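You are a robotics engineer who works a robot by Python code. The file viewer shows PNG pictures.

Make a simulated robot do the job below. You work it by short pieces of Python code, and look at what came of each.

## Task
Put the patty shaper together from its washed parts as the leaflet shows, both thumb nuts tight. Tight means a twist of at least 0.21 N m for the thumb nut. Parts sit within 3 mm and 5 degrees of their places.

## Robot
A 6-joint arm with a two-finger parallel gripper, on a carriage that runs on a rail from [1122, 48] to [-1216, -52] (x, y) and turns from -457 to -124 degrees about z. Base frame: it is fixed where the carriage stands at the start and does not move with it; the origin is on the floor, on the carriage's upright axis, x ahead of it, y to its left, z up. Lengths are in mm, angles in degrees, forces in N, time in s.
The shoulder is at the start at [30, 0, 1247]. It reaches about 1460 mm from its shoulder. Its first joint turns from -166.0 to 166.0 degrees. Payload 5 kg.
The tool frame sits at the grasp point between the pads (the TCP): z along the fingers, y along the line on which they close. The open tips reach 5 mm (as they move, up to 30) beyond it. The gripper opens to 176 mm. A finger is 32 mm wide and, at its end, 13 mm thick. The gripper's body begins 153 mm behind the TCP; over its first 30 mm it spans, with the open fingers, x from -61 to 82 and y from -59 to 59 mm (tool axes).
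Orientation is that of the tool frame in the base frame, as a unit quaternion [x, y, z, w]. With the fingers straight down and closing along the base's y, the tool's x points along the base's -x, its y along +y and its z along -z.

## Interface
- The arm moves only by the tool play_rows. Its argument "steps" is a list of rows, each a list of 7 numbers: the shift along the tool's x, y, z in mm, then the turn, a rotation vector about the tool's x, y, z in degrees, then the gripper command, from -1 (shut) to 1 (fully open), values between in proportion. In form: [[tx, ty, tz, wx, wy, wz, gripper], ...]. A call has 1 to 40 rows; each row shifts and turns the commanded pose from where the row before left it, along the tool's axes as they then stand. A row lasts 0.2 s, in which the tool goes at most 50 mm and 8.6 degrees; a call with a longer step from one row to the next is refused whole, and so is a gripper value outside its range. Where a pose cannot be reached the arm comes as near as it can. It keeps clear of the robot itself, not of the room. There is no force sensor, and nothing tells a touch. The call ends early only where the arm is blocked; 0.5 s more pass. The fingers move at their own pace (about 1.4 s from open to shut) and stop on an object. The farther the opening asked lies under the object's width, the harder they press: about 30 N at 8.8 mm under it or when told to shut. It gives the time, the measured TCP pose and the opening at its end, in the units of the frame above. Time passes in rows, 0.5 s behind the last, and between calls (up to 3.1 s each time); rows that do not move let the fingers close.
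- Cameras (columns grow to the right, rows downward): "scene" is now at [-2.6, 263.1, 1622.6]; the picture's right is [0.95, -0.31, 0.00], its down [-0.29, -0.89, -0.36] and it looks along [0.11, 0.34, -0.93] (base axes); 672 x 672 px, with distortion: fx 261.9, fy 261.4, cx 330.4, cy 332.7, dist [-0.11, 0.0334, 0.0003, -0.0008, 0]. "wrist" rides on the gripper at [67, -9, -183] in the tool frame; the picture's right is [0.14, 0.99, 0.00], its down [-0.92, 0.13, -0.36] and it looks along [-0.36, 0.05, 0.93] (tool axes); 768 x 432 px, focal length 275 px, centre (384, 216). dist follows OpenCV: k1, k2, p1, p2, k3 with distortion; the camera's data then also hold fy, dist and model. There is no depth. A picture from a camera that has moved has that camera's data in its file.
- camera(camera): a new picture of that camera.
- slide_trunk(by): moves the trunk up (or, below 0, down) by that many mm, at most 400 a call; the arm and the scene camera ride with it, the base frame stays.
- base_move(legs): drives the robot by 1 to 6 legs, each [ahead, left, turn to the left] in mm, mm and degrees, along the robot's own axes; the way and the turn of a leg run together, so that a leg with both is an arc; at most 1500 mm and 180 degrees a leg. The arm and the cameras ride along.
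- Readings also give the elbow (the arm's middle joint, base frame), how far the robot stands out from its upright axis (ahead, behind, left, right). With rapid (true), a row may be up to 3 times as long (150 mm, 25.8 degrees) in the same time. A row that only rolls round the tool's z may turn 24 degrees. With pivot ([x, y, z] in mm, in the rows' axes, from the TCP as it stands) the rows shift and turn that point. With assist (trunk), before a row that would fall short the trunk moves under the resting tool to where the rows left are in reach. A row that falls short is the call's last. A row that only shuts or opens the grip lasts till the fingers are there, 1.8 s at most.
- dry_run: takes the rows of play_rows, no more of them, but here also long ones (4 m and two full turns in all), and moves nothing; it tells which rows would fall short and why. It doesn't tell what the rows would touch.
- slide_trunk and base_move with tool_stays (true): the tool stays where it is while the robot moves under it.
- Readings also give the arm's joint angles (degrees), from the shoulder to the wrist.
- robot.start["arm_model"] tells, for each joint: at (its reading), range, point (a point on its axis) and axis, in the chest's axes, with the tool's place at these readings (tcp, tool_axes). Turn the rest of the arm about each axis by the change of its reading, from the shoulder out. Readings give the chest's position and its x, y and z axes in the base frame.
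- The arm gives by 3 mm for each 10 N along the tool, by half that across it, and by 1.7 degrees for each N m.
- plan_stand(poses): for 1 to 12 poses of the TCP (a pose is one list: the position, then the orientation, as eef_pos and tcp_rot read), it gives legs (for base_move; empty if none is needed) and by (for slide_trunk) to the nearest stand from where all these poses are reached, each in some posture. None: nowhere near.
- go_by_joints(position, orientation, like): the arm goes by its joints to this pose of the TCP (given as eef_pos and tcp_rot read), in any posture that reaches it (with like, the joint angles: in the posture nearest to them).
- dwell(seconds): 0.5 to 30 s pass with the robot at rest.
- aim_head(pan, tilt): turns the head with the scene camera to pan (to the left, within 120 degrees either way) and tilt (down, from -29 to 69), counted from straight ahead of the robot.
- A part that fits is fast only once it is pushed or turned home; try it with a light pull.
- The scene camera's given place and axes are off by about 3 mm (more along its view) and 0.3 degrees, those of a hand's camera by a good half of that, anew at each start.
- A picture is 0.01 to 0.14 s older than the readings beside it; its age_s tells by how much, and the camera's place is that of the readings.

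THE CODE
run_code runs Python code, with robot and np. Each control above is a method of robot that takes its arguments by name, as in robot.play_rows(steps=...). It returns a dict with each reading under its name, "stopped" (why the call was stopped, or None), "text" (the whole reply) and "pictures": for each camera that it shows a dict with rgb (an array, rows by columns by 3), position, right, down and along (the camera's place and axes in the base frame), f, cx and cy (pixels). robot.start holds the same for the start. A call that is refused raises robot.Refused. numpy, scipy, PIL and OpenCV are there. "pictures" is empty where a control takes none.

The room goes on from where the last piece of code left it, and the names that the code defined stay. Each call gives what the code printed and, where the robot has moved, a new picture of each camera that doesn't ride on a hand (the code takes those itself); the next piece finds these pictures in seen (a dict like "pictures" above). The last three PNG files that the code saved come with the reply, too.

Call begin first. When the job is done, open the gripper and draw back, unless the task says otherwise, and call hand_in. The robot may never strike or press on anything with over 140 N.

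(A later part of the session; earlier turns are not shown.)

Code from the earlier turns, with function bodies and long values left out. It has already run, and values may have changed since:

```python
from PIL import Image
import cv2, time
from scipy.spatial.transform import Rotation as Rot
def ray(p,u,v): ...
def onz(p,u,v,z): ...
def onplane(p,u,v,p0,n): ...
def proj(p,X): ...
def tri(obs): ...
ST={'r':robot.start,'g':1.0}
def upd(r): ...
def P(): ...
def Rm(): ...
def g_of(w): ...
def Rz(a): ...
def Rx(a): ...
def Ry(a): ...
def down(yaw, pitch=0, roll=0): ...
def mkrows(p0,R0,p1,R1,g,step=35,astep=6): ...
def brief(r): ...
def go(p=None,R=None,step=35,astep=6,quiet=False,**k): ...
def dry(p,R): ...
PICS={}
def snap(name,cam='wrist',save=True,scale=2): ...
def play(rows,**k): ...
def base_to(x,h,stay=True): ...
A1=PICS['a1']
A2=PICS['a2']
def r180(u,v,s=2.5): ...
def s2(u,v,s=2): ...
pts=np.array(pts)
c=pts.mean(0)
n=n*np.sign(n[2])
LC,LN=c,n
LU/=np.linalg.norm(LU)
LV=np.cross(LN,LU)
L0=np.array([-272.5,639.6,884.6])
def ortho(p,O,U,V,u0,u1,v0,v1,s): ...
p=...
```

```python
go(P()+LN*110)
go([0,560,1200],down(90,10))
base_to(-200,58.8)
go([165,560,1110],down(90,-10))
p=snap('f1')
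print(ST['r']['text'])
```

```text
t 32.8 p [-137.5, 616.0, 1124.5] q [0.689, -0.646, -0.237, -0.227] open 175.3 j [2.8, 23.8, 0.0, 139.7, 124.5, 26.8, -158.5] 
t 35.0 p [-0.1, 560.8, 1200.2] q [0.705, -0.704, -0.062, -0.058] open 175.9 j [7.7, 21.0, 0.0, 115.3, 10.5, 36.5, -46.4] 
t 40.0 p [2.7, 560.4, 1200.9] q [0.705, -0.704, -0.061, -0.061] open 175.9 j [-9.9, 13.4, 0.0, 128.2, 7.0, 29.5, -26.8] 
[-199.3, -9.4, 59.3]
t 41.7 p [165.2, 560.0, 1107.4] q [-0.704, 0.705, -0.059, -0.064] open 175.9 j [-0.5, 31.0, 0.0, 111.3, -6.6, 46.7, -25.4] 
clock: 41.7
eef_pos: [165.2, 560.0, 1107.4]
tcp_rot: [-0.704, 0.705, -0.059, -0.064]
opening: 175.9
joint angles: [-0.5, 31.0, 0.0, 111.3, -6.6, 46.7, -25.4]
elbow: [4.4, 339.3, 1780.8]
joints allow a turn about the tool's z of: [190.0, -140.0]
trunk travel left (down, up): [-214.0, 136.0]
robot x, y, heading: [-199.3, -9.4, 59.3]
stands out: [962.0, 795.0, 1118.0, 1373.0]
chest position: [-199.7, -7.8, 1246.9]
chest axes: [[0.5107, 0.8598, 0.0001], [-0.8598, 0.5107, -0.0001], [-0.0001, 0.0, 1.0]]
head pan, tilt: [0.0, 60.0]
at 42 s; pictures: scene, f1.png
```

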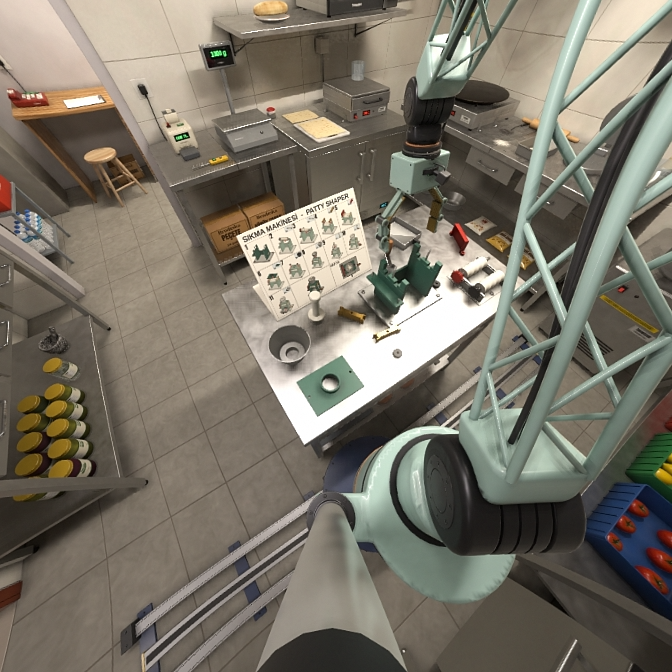

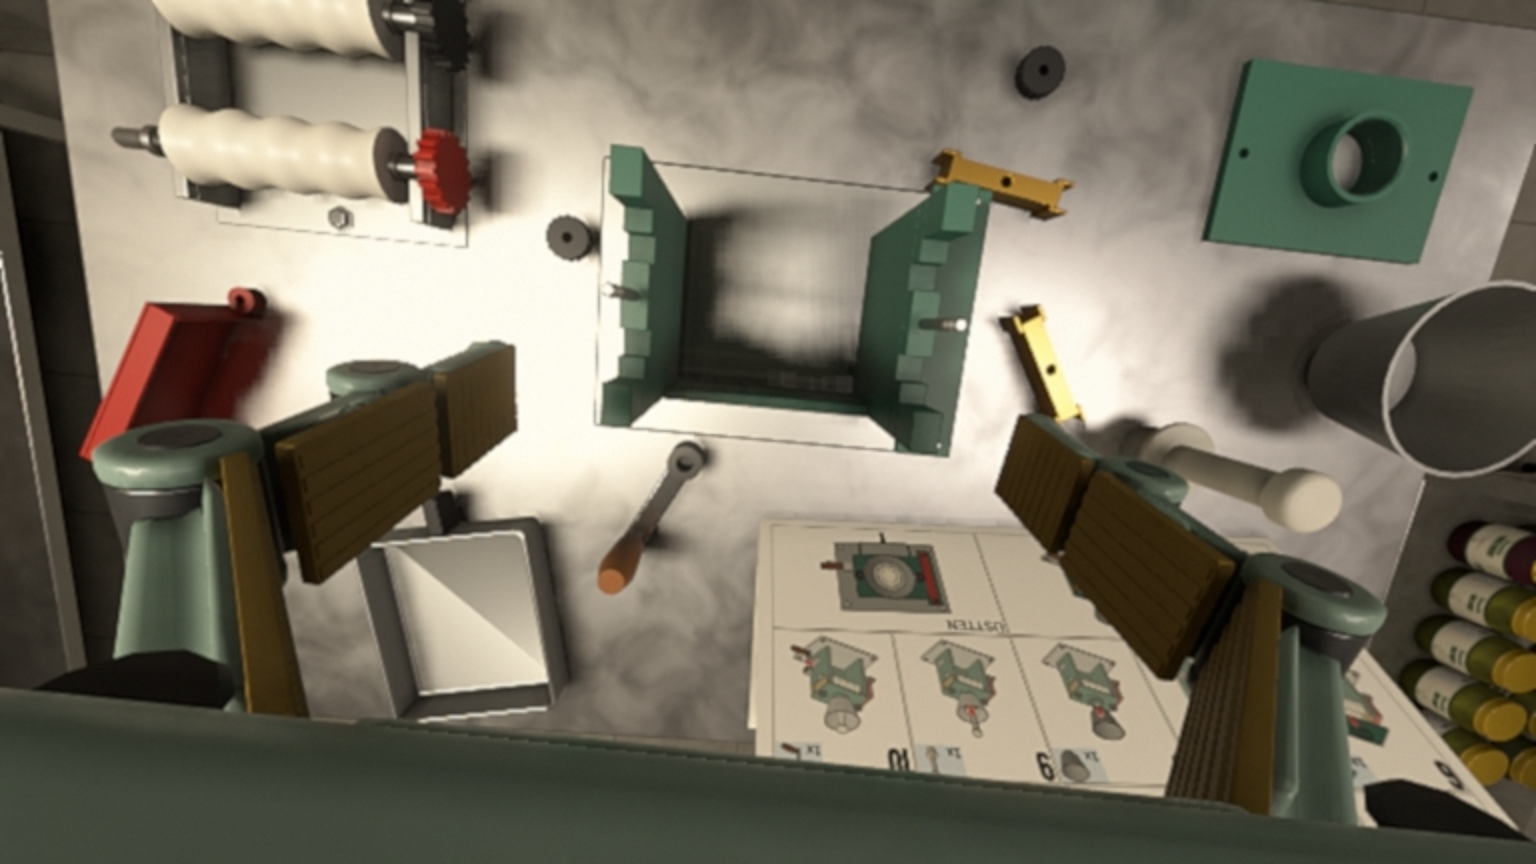

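```python
def rerr(R): return np.degrees(Rot.from_matrix(Rm()@R.T).as_rotvec())
Rt=down(90,-10)
def show(): print(ST['r']['clock'],P(),np.round(rerr(Rt),2).tolist(),ST['r']['joint angles'],ST['r']['chest position'])
upd(robot.dwell(seconds=1));show()
play([[0,0,0,0,0,0,1]]*3);show()
play([[0,0,0,0,0,0,1]]*3);show()
for i in range(4):
    go(P()+[0,0,2],quiet=True);show()
for i in range(4):
    go(P()+[1,0,0],quiet=True);show()
for i in range(4):
    go(P()+[-1,0,0],quiet=True);show()
for i in range(3):
    go([165,560,1110],Rt,quiet=True);show()
```

```text
42.7 [ 165.4  559.9 1107.4] [0.01, -0.08, 0.01] [-0.6, 30.9, 0.0, 111.5, -7.0, 46.5, -24.8] [-199.5, -7.8, 1246.9]
43.3 [ 165.4  559.9 1107.4] [0.01, -0.08, 0.01] [-0.6, 30.9, 0.0, 111.5, -7.0, 46.5, -24.8] [-199.5, -7.9, 1246.9]
44.0 [ 165.4  559.9 1107.4] [0.01, -0.08, 0.01] [-0.6, 30.9, 0.0, 111.5, -7.0, 46.5, -24.8] [-199.5, -7.8, 1246.9]
44.5 [ 165.1  560.2 1111.2] [0.01, -0.08, 0.01] [-0.6, 30.7, 0.0, 111.4, -7.0, 46.7, -24.9] [-199.5, -8.0, 1246.9]
45.0 [ 164.1  561.3 1113.8] [0.01, -0.08, 0.01] [-0.7, 30.6, 0.0, 111.4, -7.0, 46.9, -24.8] [-199.6, -8.0, 1246.9]
45.6 [ 162.5  559.7 1114.4] [0.01, -0.08, 0.01] [-0.7, 30.4, 0.0, 111.4, -7.0, 47.0, -24.9] [-199.6, -8.0, 1246.9]
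46.1 [ 162.9  558.8 1115.9] [0.01, -0.08, 0.01] [-0.7, 30.3, 0.0, 111.4, -6.9, 47.3, -24.9] [-199.5, -7.9, 1246.9]
46.7 [ 164.2  558.9 1117.2] [0.01, -0.08, 0.01] [-0.6, 30.3, 0.0, 111.3, -6.9, 47.3, -25.0] [-199.4, -7.9, 1246.9]
47.0 [ 163.8  560.2 1116.8] [-0.07, 0.0, 0.0] [-0.6, 30.3, 0.0, 111.2, -6.9, 47.3, -25.0] [-199.4, -7.8, 1246.9]
47.7 [ 166.1  560.3 1118.4] [0.01, -0.08, 0.01] [-0.5, 30.3, 0.0, 111.2, -6.9, 47.4, -25.1] [-199.5, -8.0, 1246.9]
48.1 [ 167.7  559.9 1116.8] [-0.07, 0.0, 0.0] [-0.5, 30.4, 0.0, 111.1, -6.9, 47.4, -25.1] [-199.4, -7.6, 1246.9]
48.8 [ 165.4  559.2 1117.7] [-0.07, 0.0, 0.0] [-0.6, 30.3, 0.0, 111.2, -6.9, 47.4, -25.0] [-199.5, -7.9, 1246.9]
49.4 [ 164.4  559.6 1117.6] [-0.07, 0.0, 0.0] [-0.7, 30.3, 0.0, 111.2, -6.9, 47.4, -24.9] [-199.6, -7.8, 1246.9]
49.6 [ 164.5  559.5 1117.5] [-0.07, 0.0, 0.0] [-0.7, 30.3, 0.0, 111.2, -6.9, 47.4, -24.9] [-199.5, -7.8, 1246.9]
50.2 [ 163.2  559.6 1117.5] [0.01, -0.08, 0.01] [-0.8, 30.2, 0.0, 111.3, -6.9, 47.3, -24.8] [-199.6, -7.9, 1246.9]
50.8 [ 163.8  560.6 1110.1] [-0.07, 0.0, 0.0] [-0.7, 30.8, 0.0, 111.4, -7.0, 46.7, -24.8] [-199.6, -8.1, 1246.9]
51.3 [ 165.6  559.6 1109.9] [0.01, -0.08, 0.01] [-0.6, 30.9, 0.0, 111.4, -7.0, 46.6, -24.9] [-199.5, -7.9, 1246.9]
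51.9 [ 165.4  561.  1109.8] [-0.07, 0.0, 0.0] [-0.7, 30.8, 0.0, 111.4, -7.0, 46.7, -24.8] [-199.6, -7.9, 1246.9]
at 52 s; pictures: scene
```

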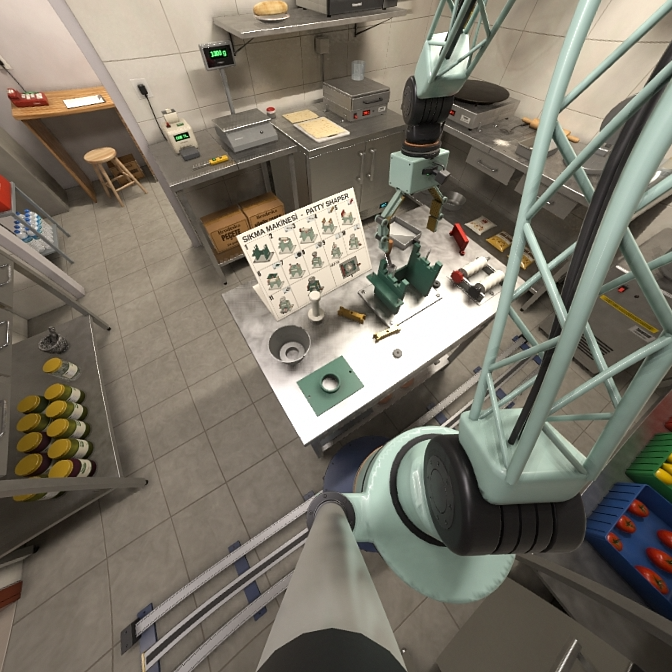

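```python
AM=robot.start['arm_model']
def fk(r=None):
    r=r or ST['r']; q=np.array(r['joint angles'])-np.array(AM['at'])
    T=np.eye(4)
    for i in range(7):
        a=np.array(AM['axis'][i]); 
        if np.linalg.norm(a)<.5: continue
        a=a/np.linalg.norm(a); R=Rot.from_rotvec(a*np.radians(q[i])).as_matrix(); pt=np.array(AM['point'][i])
        M=np.eye(4);M[:3,:3]=R;M[:3,3]=pt-R@pt; T=T@M
    A=np.array(r['chest axes']).T
    p=A@(T[:3,:3]@np.array(AM['tcp'])+T[:3,3])+np.array(r['chest position'])
    R=A@T[:3,:3]@np.array(AM['tool_axes']).T
    return p,R
C={'p':P().copy(),'R':Rm().copy()}
LOG=[]
def rv(R): return np.degrees(Rot.from_matrix(R).as_rotvec())
def f2(a): return np.round(np.array(a,float),2).tolist()
def f1(a): return np.round(np.array(a,float),1).tolist()
def stat(tag=''):
    r=ST['r']; pf,Rf=fk()
    print(tag,'t',r['clock'],'C',f1(C['p']),'d',f1(P()-C['p']),'dfk',f1(pf-C['p']),'dR',f2(rv(Rm()@C['R'].T)),'op',r['opening'],'j',r['joint angles'])
def runrows(rows,**k):
    r=play(rows,**k)
    if ST['bad']:
        upd(robot.dwell(seconds=0.5)); C['p']=P().copy(); C['R']=Rm().copy(); print('resynced'); return r
    for w in rows:
        C['p']=C['p']+C['R']@np.array(w[:3]); C['R']=C['R']@Rot.from_rotvec(np.radians(w[3:6])).as_matrix()
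    return r
def go(p=None,R=None,step=35,astep=6,quiet=False,settle=0.5,**k):
    p=C['p'] if p is None else np.array(p,float); R=C['R'] if R is None else R
    r=runrows(mkrows(C['p'],C['R'],p,R,ST['g'],step,astep),**k)
    if settle: r=upd(robot.dwell(seconds=settle))
    LOG.append((C['p'].copy(),C['R'].copy(),P(),Rm(),fk()[0]))
    if not quiet: stat()
    return r
def dry(p,R):
    r=robot.dry_run(steps=mkrows(C['p'],C['R'],np.array(p,float),R,ST['g'],45,8)); print(r['text']); return r
p0=C['p'].copy()
for d in [(0,0,10),(10,0,10),(10,10,10),(0,10,10),(-10,10,10),(-10,0,10),(-10,-10,20),(0,-10,20),(10,-10,20),(10,0,30),(0,0,30),(0,0,10),(0,0,9),(0,0,8),(0,0,7)]:
    go(p0+d)
D=np.array([l[2]-l[0] for l in LOG]);F=np.array([l[4]-l[0] for l in LOG]); print(f2(D.mean(0)),f2(D.std(0)),f2(F.mean(0)),f2(F.std(0)))
```

```text
t 53.0 C [165.4, 561.0, 1119.8] d [-0.9, -2.1, 0.4] dfk [-0.2, -1.1, -0.7] dR [0.08, -0.08, 0.01] op 175.9 j [-0.6, 30.1, 0.0, 111.1, -6.9, 47.6, -25.1]
 t 54.1 C [175.4, 561.0, 1119.8] d [-0.5, -1.1, -1.3] dfk [-1.2, -1.1, -1.5] dR [-0.07, 0.09, 0.07] op 175.9 j [0.1, 30.5, 0.0, 110.4, -6.8, 48.0, -25.9]
 t 55.3 C [175.4, 571.0, 1119.8] d [1.0, 0.7, -0.3] dfk [-0.3, -0.2, -1.3] dR [-0.07, 0.09, 0.07] op 175.9 j [-0.3, 31.1, 0.0, 109.1, -6.7, 48.7, -25.6]
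 t 56.5 C [165.4, 571.0, 1119.8] d [1.7, -2.3, 0.4] dfk [0.6, -1.2, -1.7] dR [-0.08, 0.08, -0.01] op 175.9 j [-0.9, 30.8, 0.0, 109.8, -6.6, 48.4, -25.1]
 t 57.6 C [155.4, 571.0, 1119.8] d [0.7, 0.2, -0.7] dfk [1.0, -0.7, -1.5] dR [0.0, 0.0, 0.0] op 175.9 j [-1.6, 30.5, 0.0, 110.4, -6.5, 48.1, -24.4]
 t 58.8 C [155.4, 561.0, 1119.8] d [-0.5, -0.7, 0.6] dfk [-0.2, -1.8, 0.7] dR [0.0, 0.0, 0.0] op 175.9 j [-1.3, 29.9, 0.0, 111.6, -6.6, 47.5, -24.6]
 t 60.0 C [155.4, 551.0, 1129.8] d [1.5, -0.2, 0.4] dfk [0.7, -1.0, 0.5] dR [-0.0, 0.16, -0.01] op 175.9 j [-0.8, 28.8, 0.0, 112.2, -6.6, 48.0, -25.1]
 t 61.1 C [165.4, 551.0, 1129.8] d [1.2, 0.6, 1.4] dfk [0.6, -0.5, 1.0] dR [-0.07, 0.09, 0.07] op 175.9 j [-0.1, 29.1, 0.0, 111.5, -6.7, 48.3, -25.8]
 t 62.3 C [175.4, 551.0, 1129.8] d [1.1, -2.1, 0.5] dfk [1.1, -2.4, 1.5] dR [-0.07, 0.09, 0.07] op 175.9 j [0.7, 29.3, 0.0, 111.0, -6.9, 48.5, -26.5]
 t 63.5 C [175.4, 561.0, 1139.8] d [1.9, -1.4, -0.4] dfk [1.2, -2.3, 0.3] dR [-0.07, 0.09, 0.07] op 175.9 j [0.3, 29.3, 0.0, 109.5, -6.6, 50.0, -26.3]
 t 64.6 C [165.4, 561.0, 1139.8] d [1.2, -0.1, -1.0] dfk [1.5, -2.1, 0.4] dR [0.01, 0.15, -0.09] op 175.9 j [-0.4, 29.0, 0.0, 110.1, -6.5, 49.8, -25.7]
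 t 65.7 C [165.4, 561.0, 1119.8] d [1.0, -2.5, -1.0] dfk [0.8, -2.7, -0.9] dR [0.01, 0.15, -0.09] op 175.9 j [-0.4, 30.2, 0.0, 111.2, -6.8, 47.6, -25.4]
 t 66.7 C [165.4, 561.0, 1118.8] d [1.5, -1.4, -1.6] dfk [1.5, -1.2, -0.6] dR [0.01, 0.15, -0.09] op 175.9 j [-0.4, 30.3, 0.0, 111.1, -6.8, 47.5, -25.4]
 t 67.7 C [165.4, 561.0, 1117.8] d [1.2, -1.5, -0.5] dfk [0.7, -0.3, -0.8] dR [0.01, 0.15, -0.09] op 175.9 j [-0.5, 30.4, 0.0, 111.1, -6.8, 47.4, -25.3]
 t 68.7 C [165.4, 561.0, 1116.8] d [-0.4, -1.3, -0.9] dfk [0.4, -0.8, -0.4] dR [0.01, 0.15, -0.09] op 175.9 j [-0.5, 30.4, 0.0, 111.2, -6.8, 47.3, -25.2]
[0.78, -1.01, -0.27] [0.87, 1.02, 0.82] [0.55, -1.3, -0.34] [0.72, 0.75, 0.96]
at 69 s; pictures: scene
```

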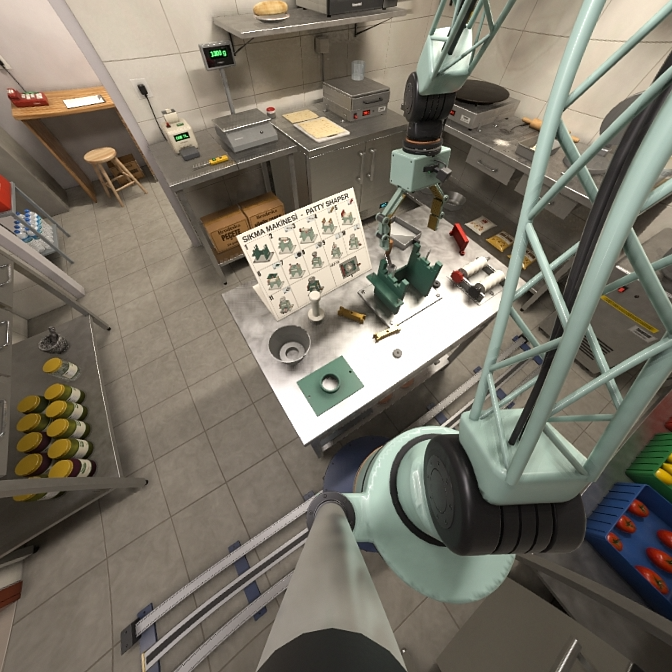

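```python
def snap(name,cam='wrist',save=False,scale=2):
    p=robot.camera(camera=cam)['pictures'][cam]; p['tcp']=P(); p['R']=Rm(); p['Cp']=C['p'].copy(); p['CR']=C['R'].copy(); p['fk']=fk()[0]; p['open']=ST['r']['opening']; PICS[name]=p
    if save:
        im=Image.fromarray(p['rgb']); im.resize((im.width*scale,im.height*scale),Image.BICUBIC).save(name+'.png')
    return p
def camR(p): return np.array([p['right'],p['down'],p['along']]).T
p0=C['p'].copy(); T=[]
for i in range(10):
    go(p0+[(-1)**i*6,(i%3-1)*6,5],quiet=True,settle=0)
    go(p0,quiet=True)
    p=snap('t%d'%i); T.append(p)
g0=cv2.cvtColor(T[0]['rgb'],cv2.COLOR_RGB2GRAY)
mask=np.zeros_like(g0); mask[70:230,298:500]=255
kp=cv2.goodFeaturesToTrack(g0,60,0.02,5,mask=mask)
for p in T:
    g=cv2.cvtColor(p['rgb'],cv2.COLOR_RGB2GRAY)
    k2,st,_=cv2.calcOpticalFlowPyrLK(g0,g,kp,None,winSize=(11,11))
    fl=(k2-kp)[:,0]; A,_=cv2.estimateAffinePartial2D(kp,k2,method=cv2.LMEDS)
    d=-np.median(fl,0)*280/275; dw=p['right']*d[0]+p['down']*d[1]
    print('img',f2(dw[:2]),f2((np.hypot(*A[0,:2])-1)*-280),'eef',f1(p['tcp']-T[0]['tcp']),'fk',f1(p['fk']-T[0]['fk']),'cam',f1(p['position']-T[0]['position']),'off',f1(p['R'].T@(p['position']-p['tcp'])))
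```

```text
img [0.0, 0.0] -0.0 eef [0.0, 0.0, 0.0] fk [0.0, 0.0, 0.0] cam [0.0, 0.0, 0.0] off [67.4, -9.5, -182.9]
img [0.42, -0.23] 0.48 eef [-0.6, -0.7, -0.3] fk [1.1, -0.3, 1.1] cam [0.4, -0.1, 0.1] off [66.9, -10.4, -183.4]
img [1.15, 0.3] 1.1 eef [0.8, -1.0, -0.6] fk [1.3, -0.1, 0.6] cam [-0.1, -0.5, 1.1] off [67.5, -8.2, -184.6]
img [-0.32, -0.08] -0.09 eef [-0.8, -0.6, -1.1] fk [-0.3, -0.4, -0.6] cam [-0.6, 0.0, -0.9] off [67.1, -9.4, -183.2]
img [1.57, -0.37] -0.08 eef [1.5, -1.6, -1.9] fk [2.5, -0.9, -0.1] cam [-0.3, -1.7, 0.4] off [67.9, -7.1, -185.2]
img [0.36, 0.53] -0.64 eef [-0.1, -0.4, -1.7] fk [0.5, 0.2, -1.2] cam [-0.9, 0.3, -0.2] off [67.0, -8.1, -184.6]
img [1.59, -0.55] 0.09 eef [0.8, -1.6, -0.8] fk [2.0, -3.4, -1.5] cam [0.4, -0.8, 0.6] off [67.1, -8.8, -184.4]
img [1.4, 0.89] 0.21 eef [0.4, 0.2, -0.8] fk [1.9, -1.5, -1.6] cam [0.9, 1.1, 0.5] off [67.0, -9.6, -184.3]
img [0.69, 1.51] 0.12 eef [0.3, 0.7, -0.5] fk [1.2, 0.3, -1.2] cam [-0.2, 0.6, 0.9] off [68.0, -8.6, -184.2]
img [0.77, 0.2] -0.49 eef [0.1, -1.0, -2.0] fk [1.7, -2.0, -1.2] cam [-0.1, 0.4, 0.7] off [66.5, -8.7, -185.9]
at 86 s; pictures: scene
```

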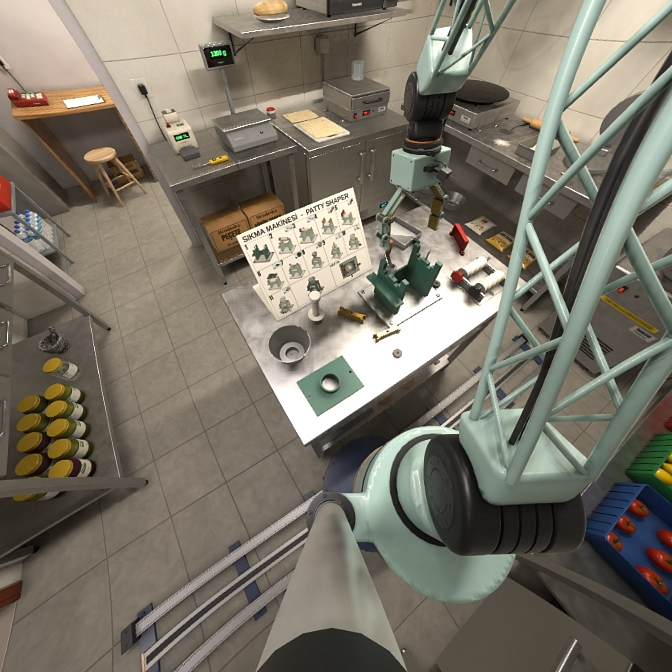

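```python
C['p']=C['p']+np.array([0.7,-1.0,-0.3])
go([165,530,1095],down(0,10)); snap('f2',save=True)
go([165,530,1095],down(90,20)); snap('f3',save=True)
go([165,530,1095],down(180,10)); snap('f4',save=True)
```

```text
t 90.2 C [165.0, 530.0, 1095.0] d [-0.6, 0.2, -0.1] dfk [0.2, -0.6, 0.7] dR [-0.11, 0.48, -0.01] op 176.0 j [-1.0, 25.8, 0.0, 125.0, -19.5, 25.8, 77.7]
 t 94.3 C [165.0, 530.0, 1095.0] d [-0.6, 0.0, -0.5] dfk [-0.9, -0.4, 0.3] dR [0.03, 0.17, -0.05] op 176.0 j [10.4, 23.9, 0.0, 133.0, 59.7, 15.3, -98.1]
 t 98.5 C [165.0, 530.0, 1095.0] d [-1.5, 2.0, 0.5] dfk [-0.4, 0.8, 1.1] dR [-0.23, 0.21, 0.02] op 176.0 j [7.6, 29.5, 0.0, 116.9, 12.2, 40.7, -138.1]
at 98 s; pictures: scene, f2.png, f3.png, f4.png
```

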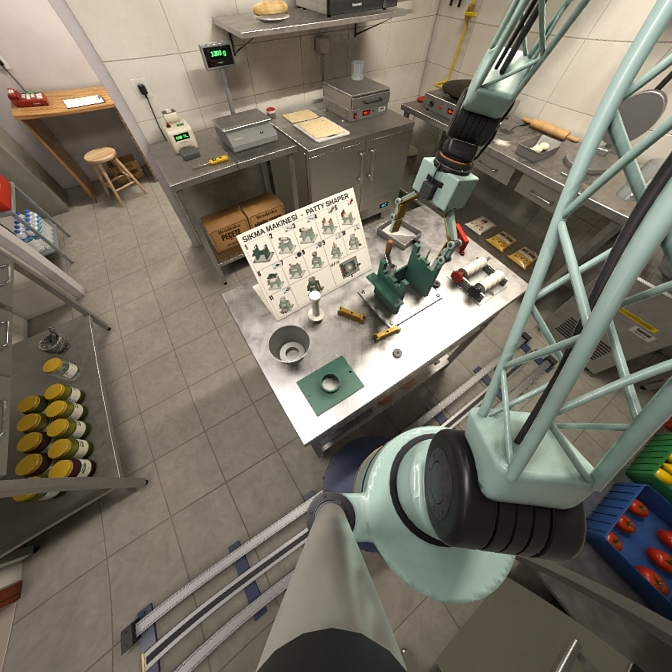

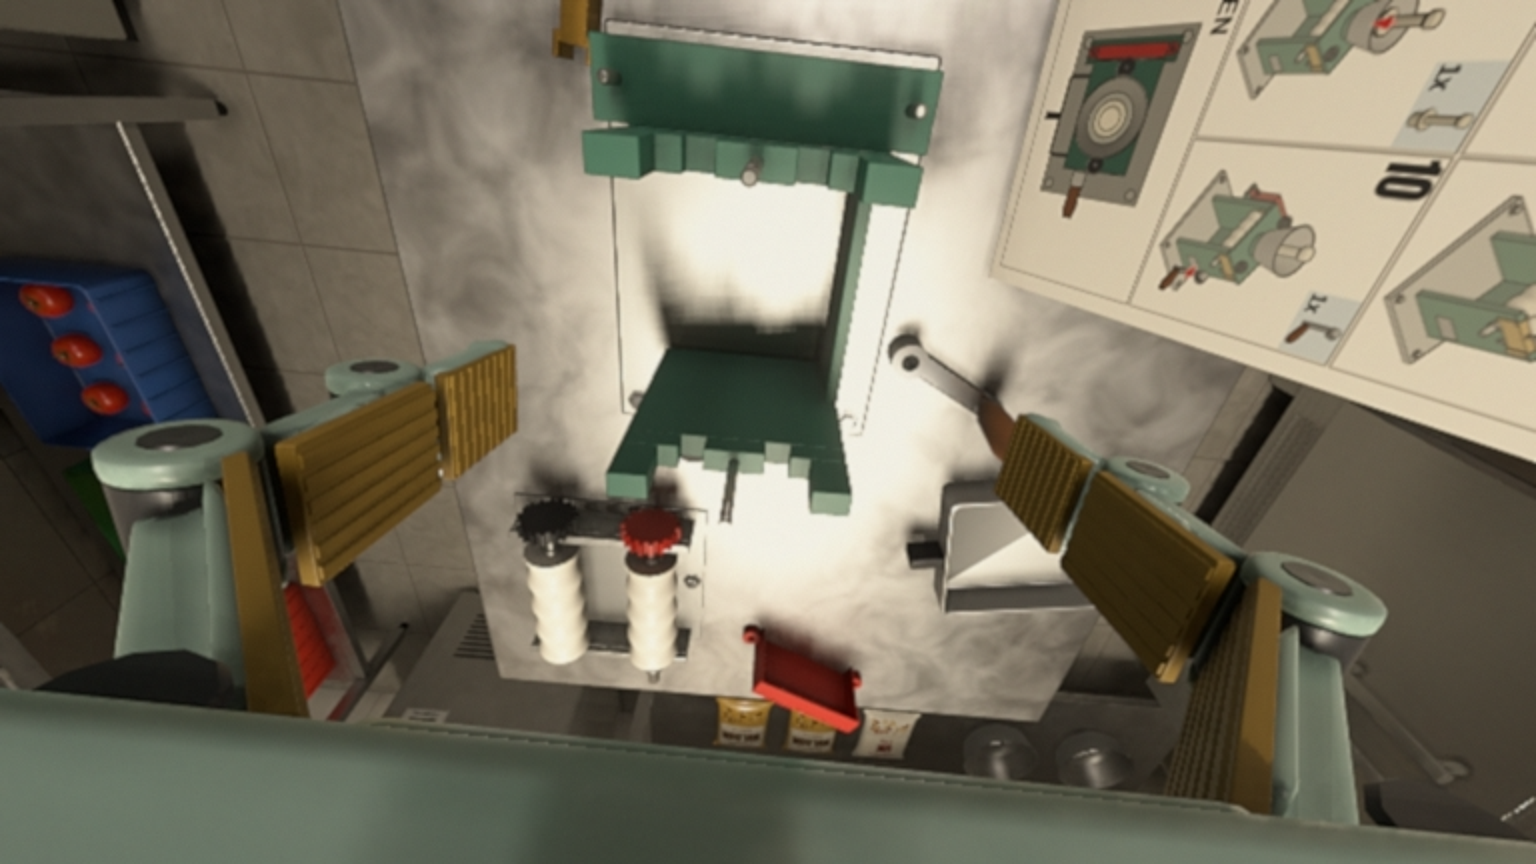

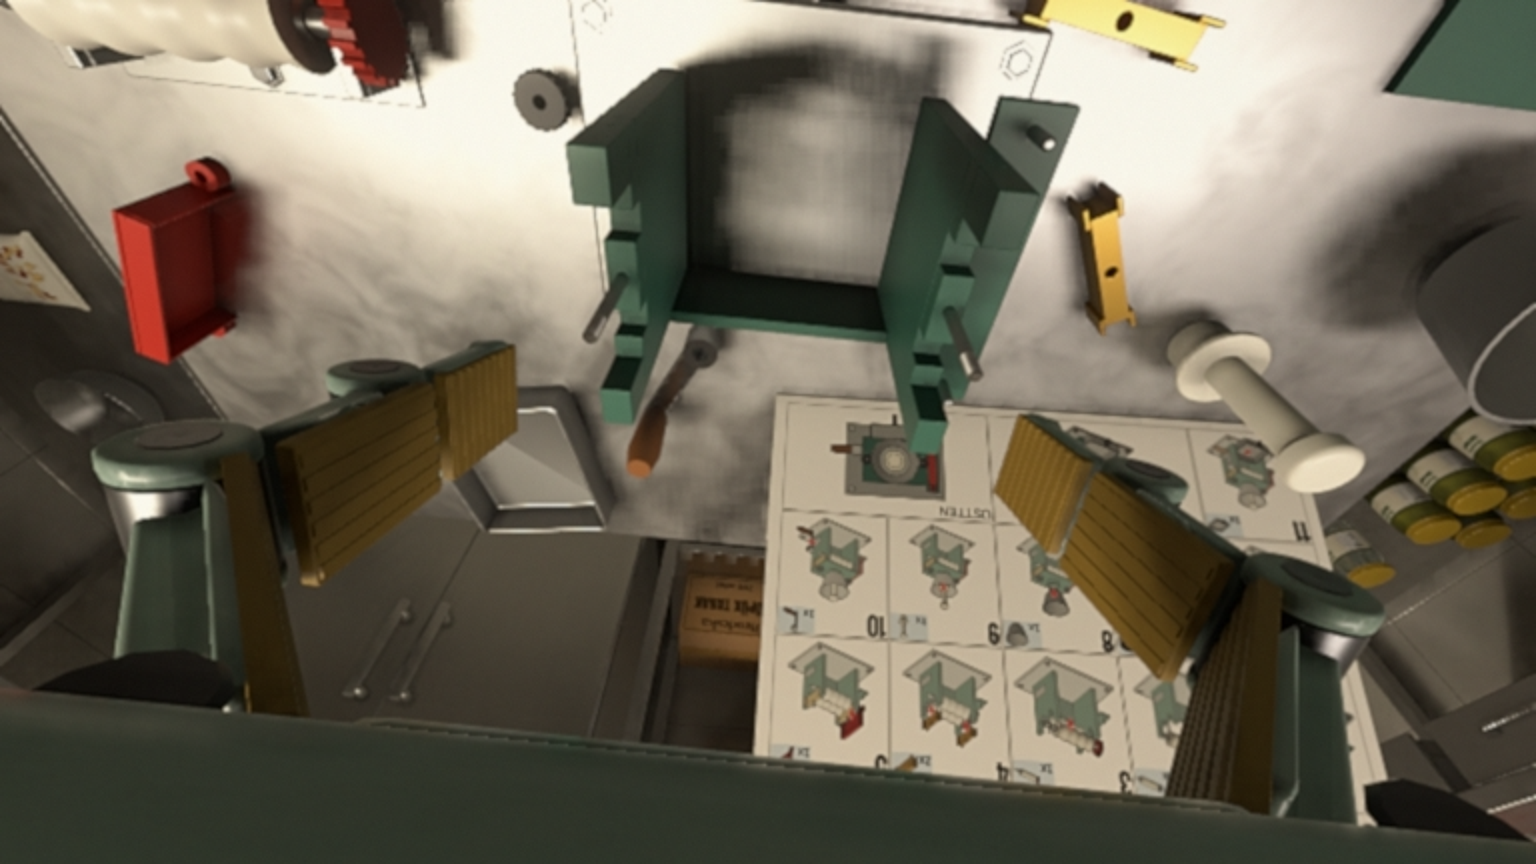

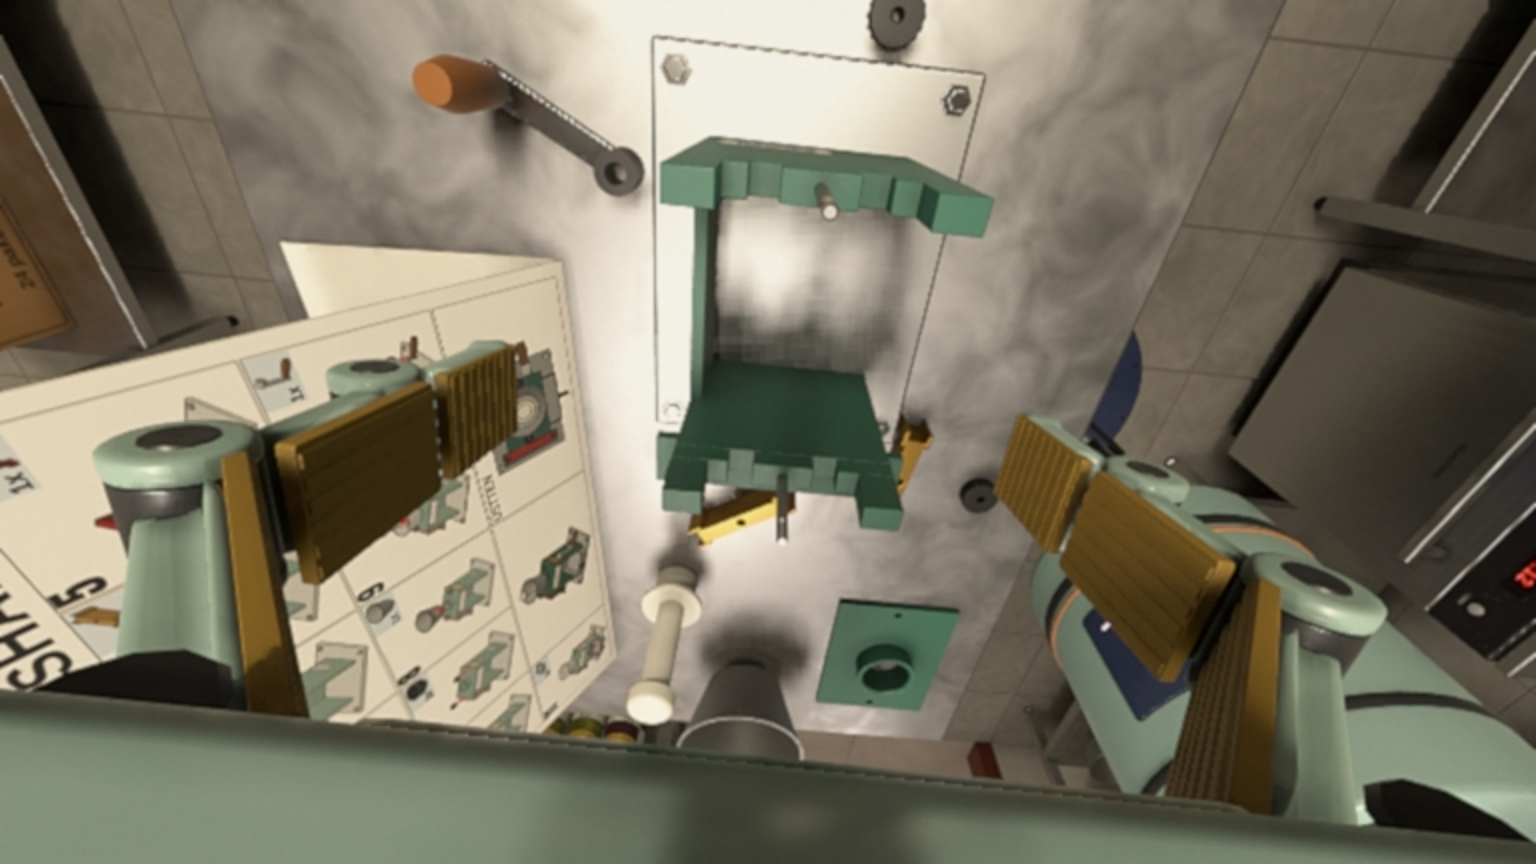

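```python
go([330,480,1110],down(135,0),settle=0)
go([500,450,1030],down(90,-5)); snap('r1',save=True)
go([500,430,1030],down(0,10)); snap('r2',save=True)
go([560,640,1010],down(0,15)); snap('r3',save=True)
```

```text
t 100.6 C [330.0, 480.0, 1110.0] d [-0.2, 0.3, 2.1] dfk [-0.2, -0.4, 0.7] dR [-0.02, 0.26, 0.08] op 176.0 j [17.3, 30.3, 0.0, 111.5, 0.3, 38.4, -93.3]
 t 103.2 C [500.0, 450.0, 1030.0] d [-0.8, 0.3, -1.2] dfk [-0.4, -1.6, -1.6] dR [-0.11, 0.41, 0.14] op 176.0 j [25.3, 43.9, 0.0, 94.9, -5.7, 44.5, -51.9]
 t 107.2 C [500.0, 430.0, 1030.0] d [0.3, 0.2, -0.7] dfk [0.6, -0.6, -0.5] dR [-0.11, 0.02, -0.01] op 176.0 j [25.8, 39.5, 0.0, 106.1, -12.6, 26.6, 44.4]
 t 109.7 C [560.0, 640.0, 1010.0] d [-1.8, -0.3, -1.3] dfk [-1.6, -1.5, -2.3] dR [-0.24, 0.41, 0.08] op 176.0 j [15.8, 51.1, 0.0, 82.3, -17.0, 37.2, 56.2]
at 110 s; pictures: scene, r1.png, r2.png, r3.png
```

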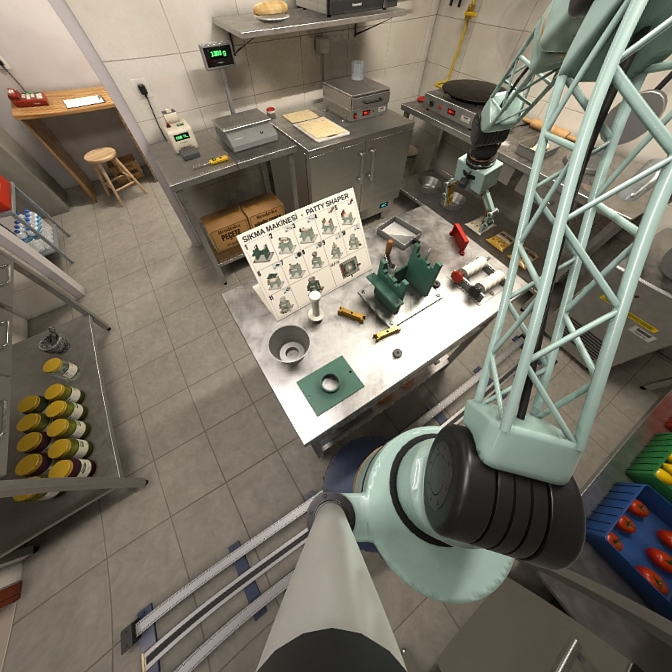

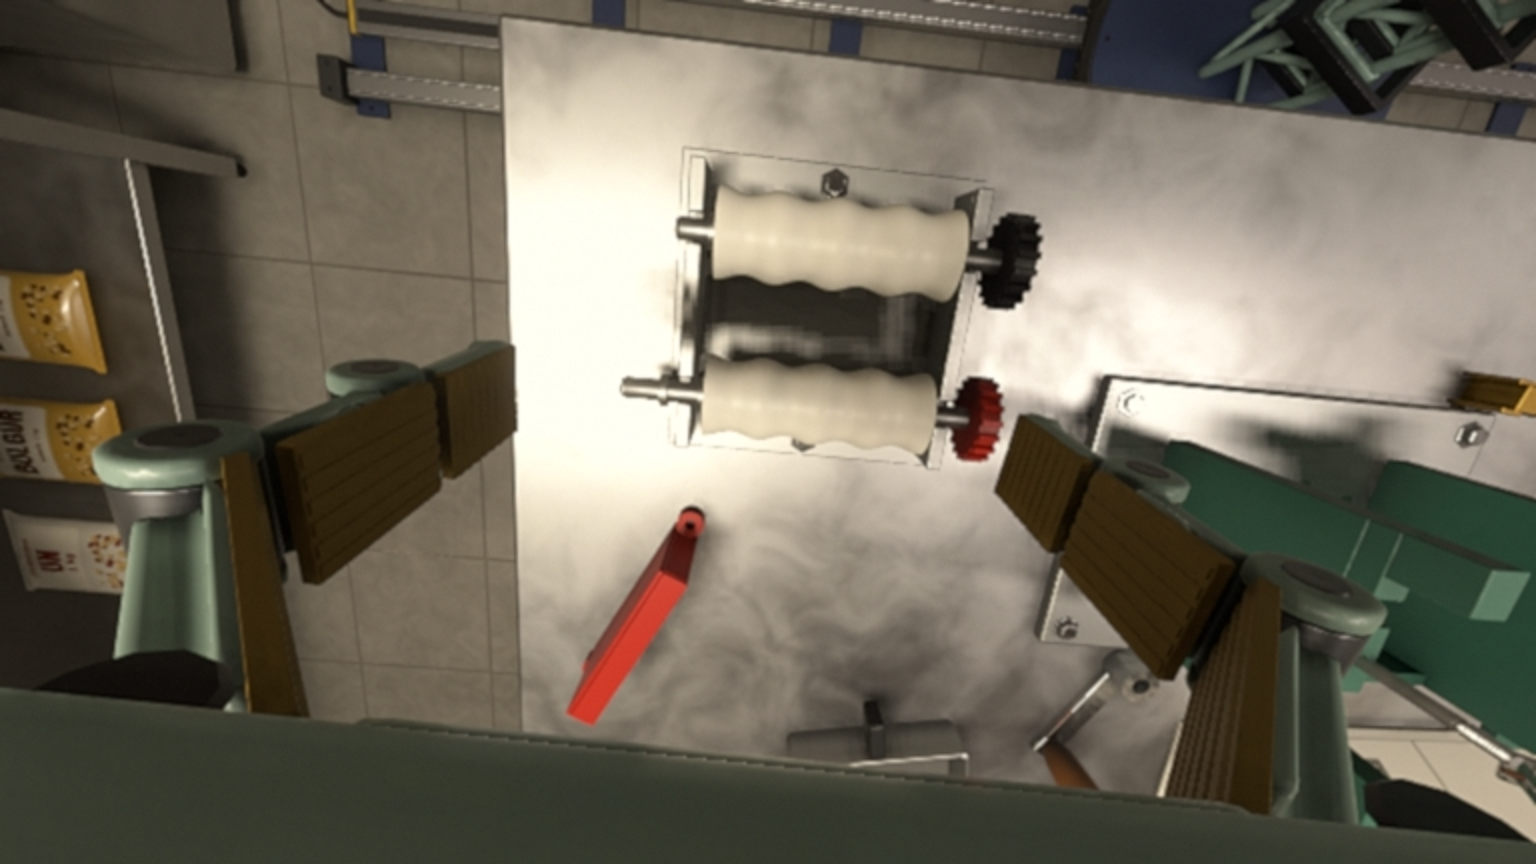

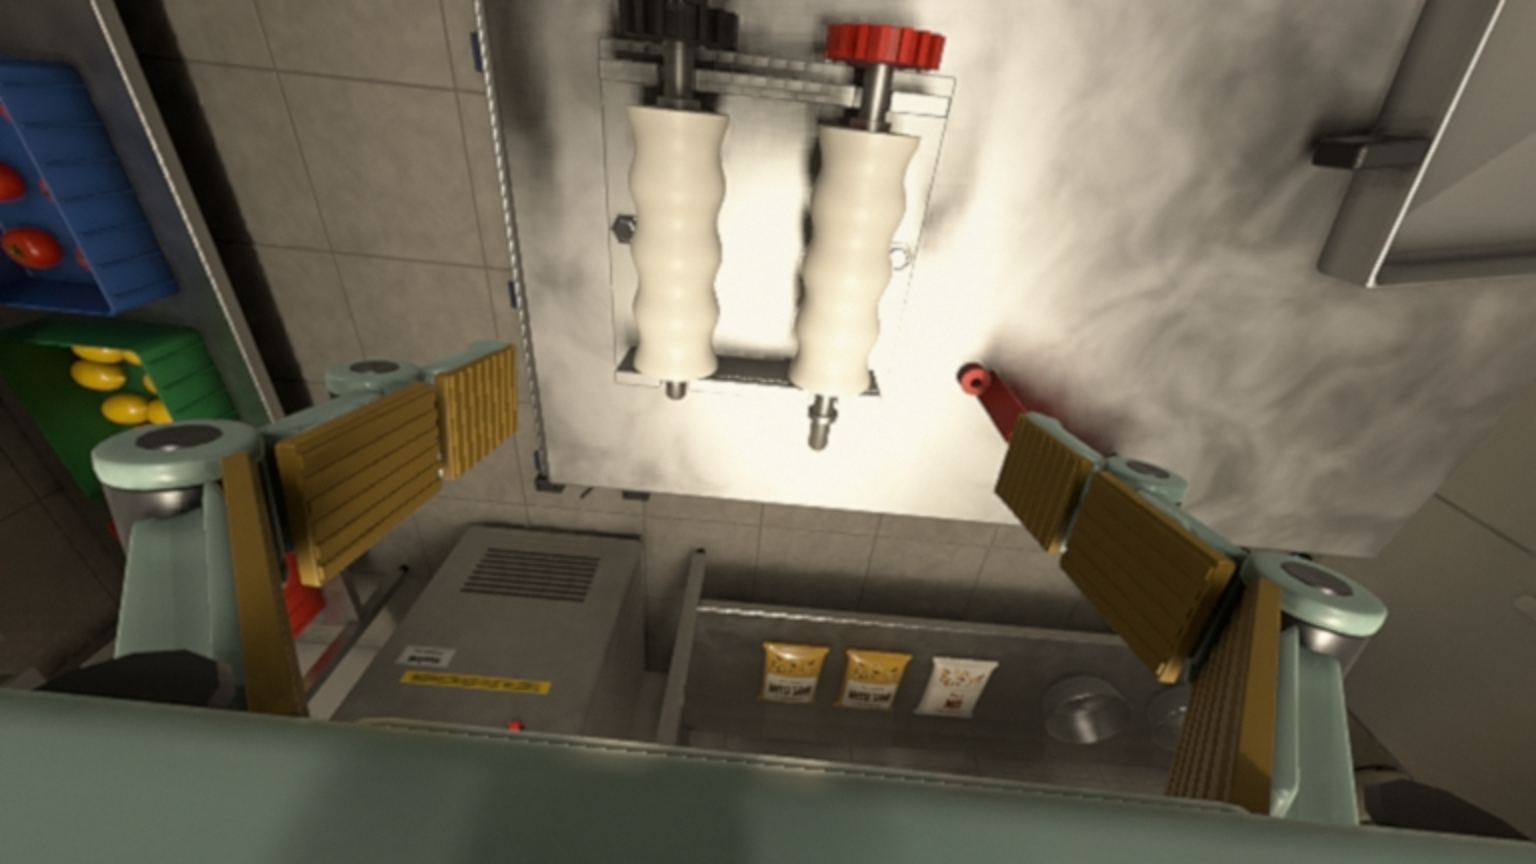

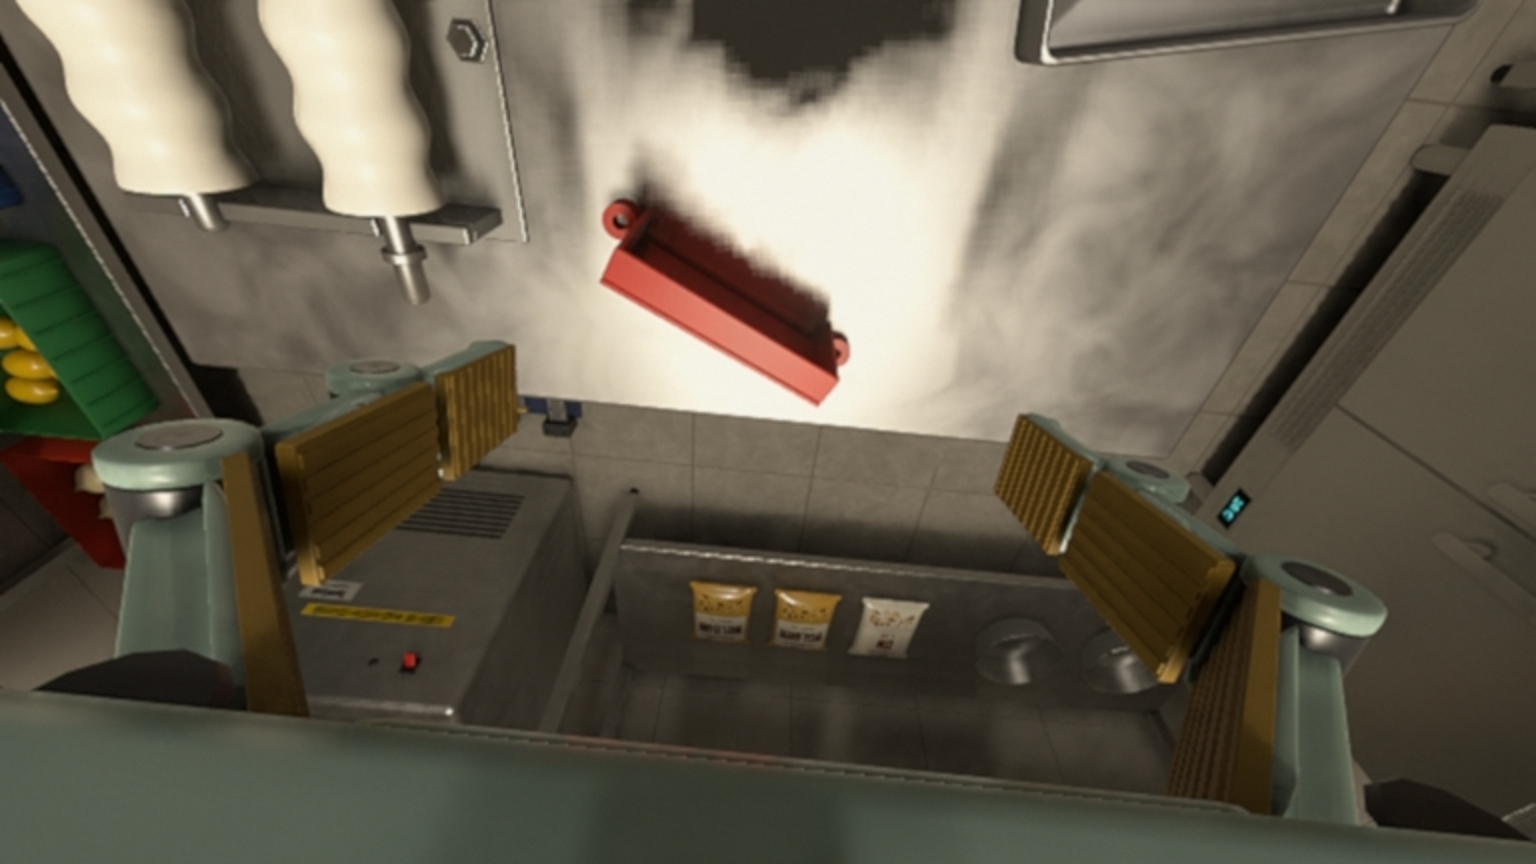

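```python
go([560,640,1030],down(90,0),settle=0)
go([610,480,990],down(180,20)); snap('r4',save=True)
go([560,600,1060],down(135,0),settle=0)
go([350,740,1010],down(90,0)); snap('c1',save=True)
go([330,690,1090],down(180,0)); snap('c2',save=True)
```

```text
t 113.5 C [560.0, 640.0, 1030.0] d [-0.5, 1.7, -1.5] dfk [-0.3, 0.5, -1.5] dR [-0.16, 0.49, 0.32] op 176.0 j [19.3, 54.8, 0.0, 68.9, 0.2, 56.7, -50.5]
 t 117.7 C [610.0, 480.0, 990.0] d [-2.4, 1.5, -0.9] dfk [-0.3, 0.0, -1.1] dR [-0.11, 0.39, 0.02] op 176.0 j [32.2, 62.4, 0.0, 59.1, 9.2, 77.0, -156.5]
 t 119.9 C [560.0, 600.0, 1060.0] d [0.9, 0.7, -1.0] dfk [1.0, -0.8, -1.5] dR [-0.38, 0.28, -0.18] op 176.0 j [21.1, 51.1, 0.0, 73.3, -0.3, 55.9, -96.5]
 t 122.5 C [350.0, 740.0, 1010.0] d [0.9, 0.4, -3.4] dfk [2.2, -1.2, -3.5] dR [-0.32, 0.16, 0.16] op 176.0 j [5.8, 50.2, 0.0, 83.0, -0.1, 47.1, -36.6]
 t 126.4 C [330.0, 690.0, 1090.0] d [-0.0, 0.7, 0.3] dfk [-0.9, -0.2, -0.7] dR [-0.34, 0.11, 0.11] op 176.0 j [6.5, 41.9, 0.0, 89.7, -0.2, 48.8, -127.2]
at 126 s; pictures: scene, r4.png, c1.png, c2.png
```

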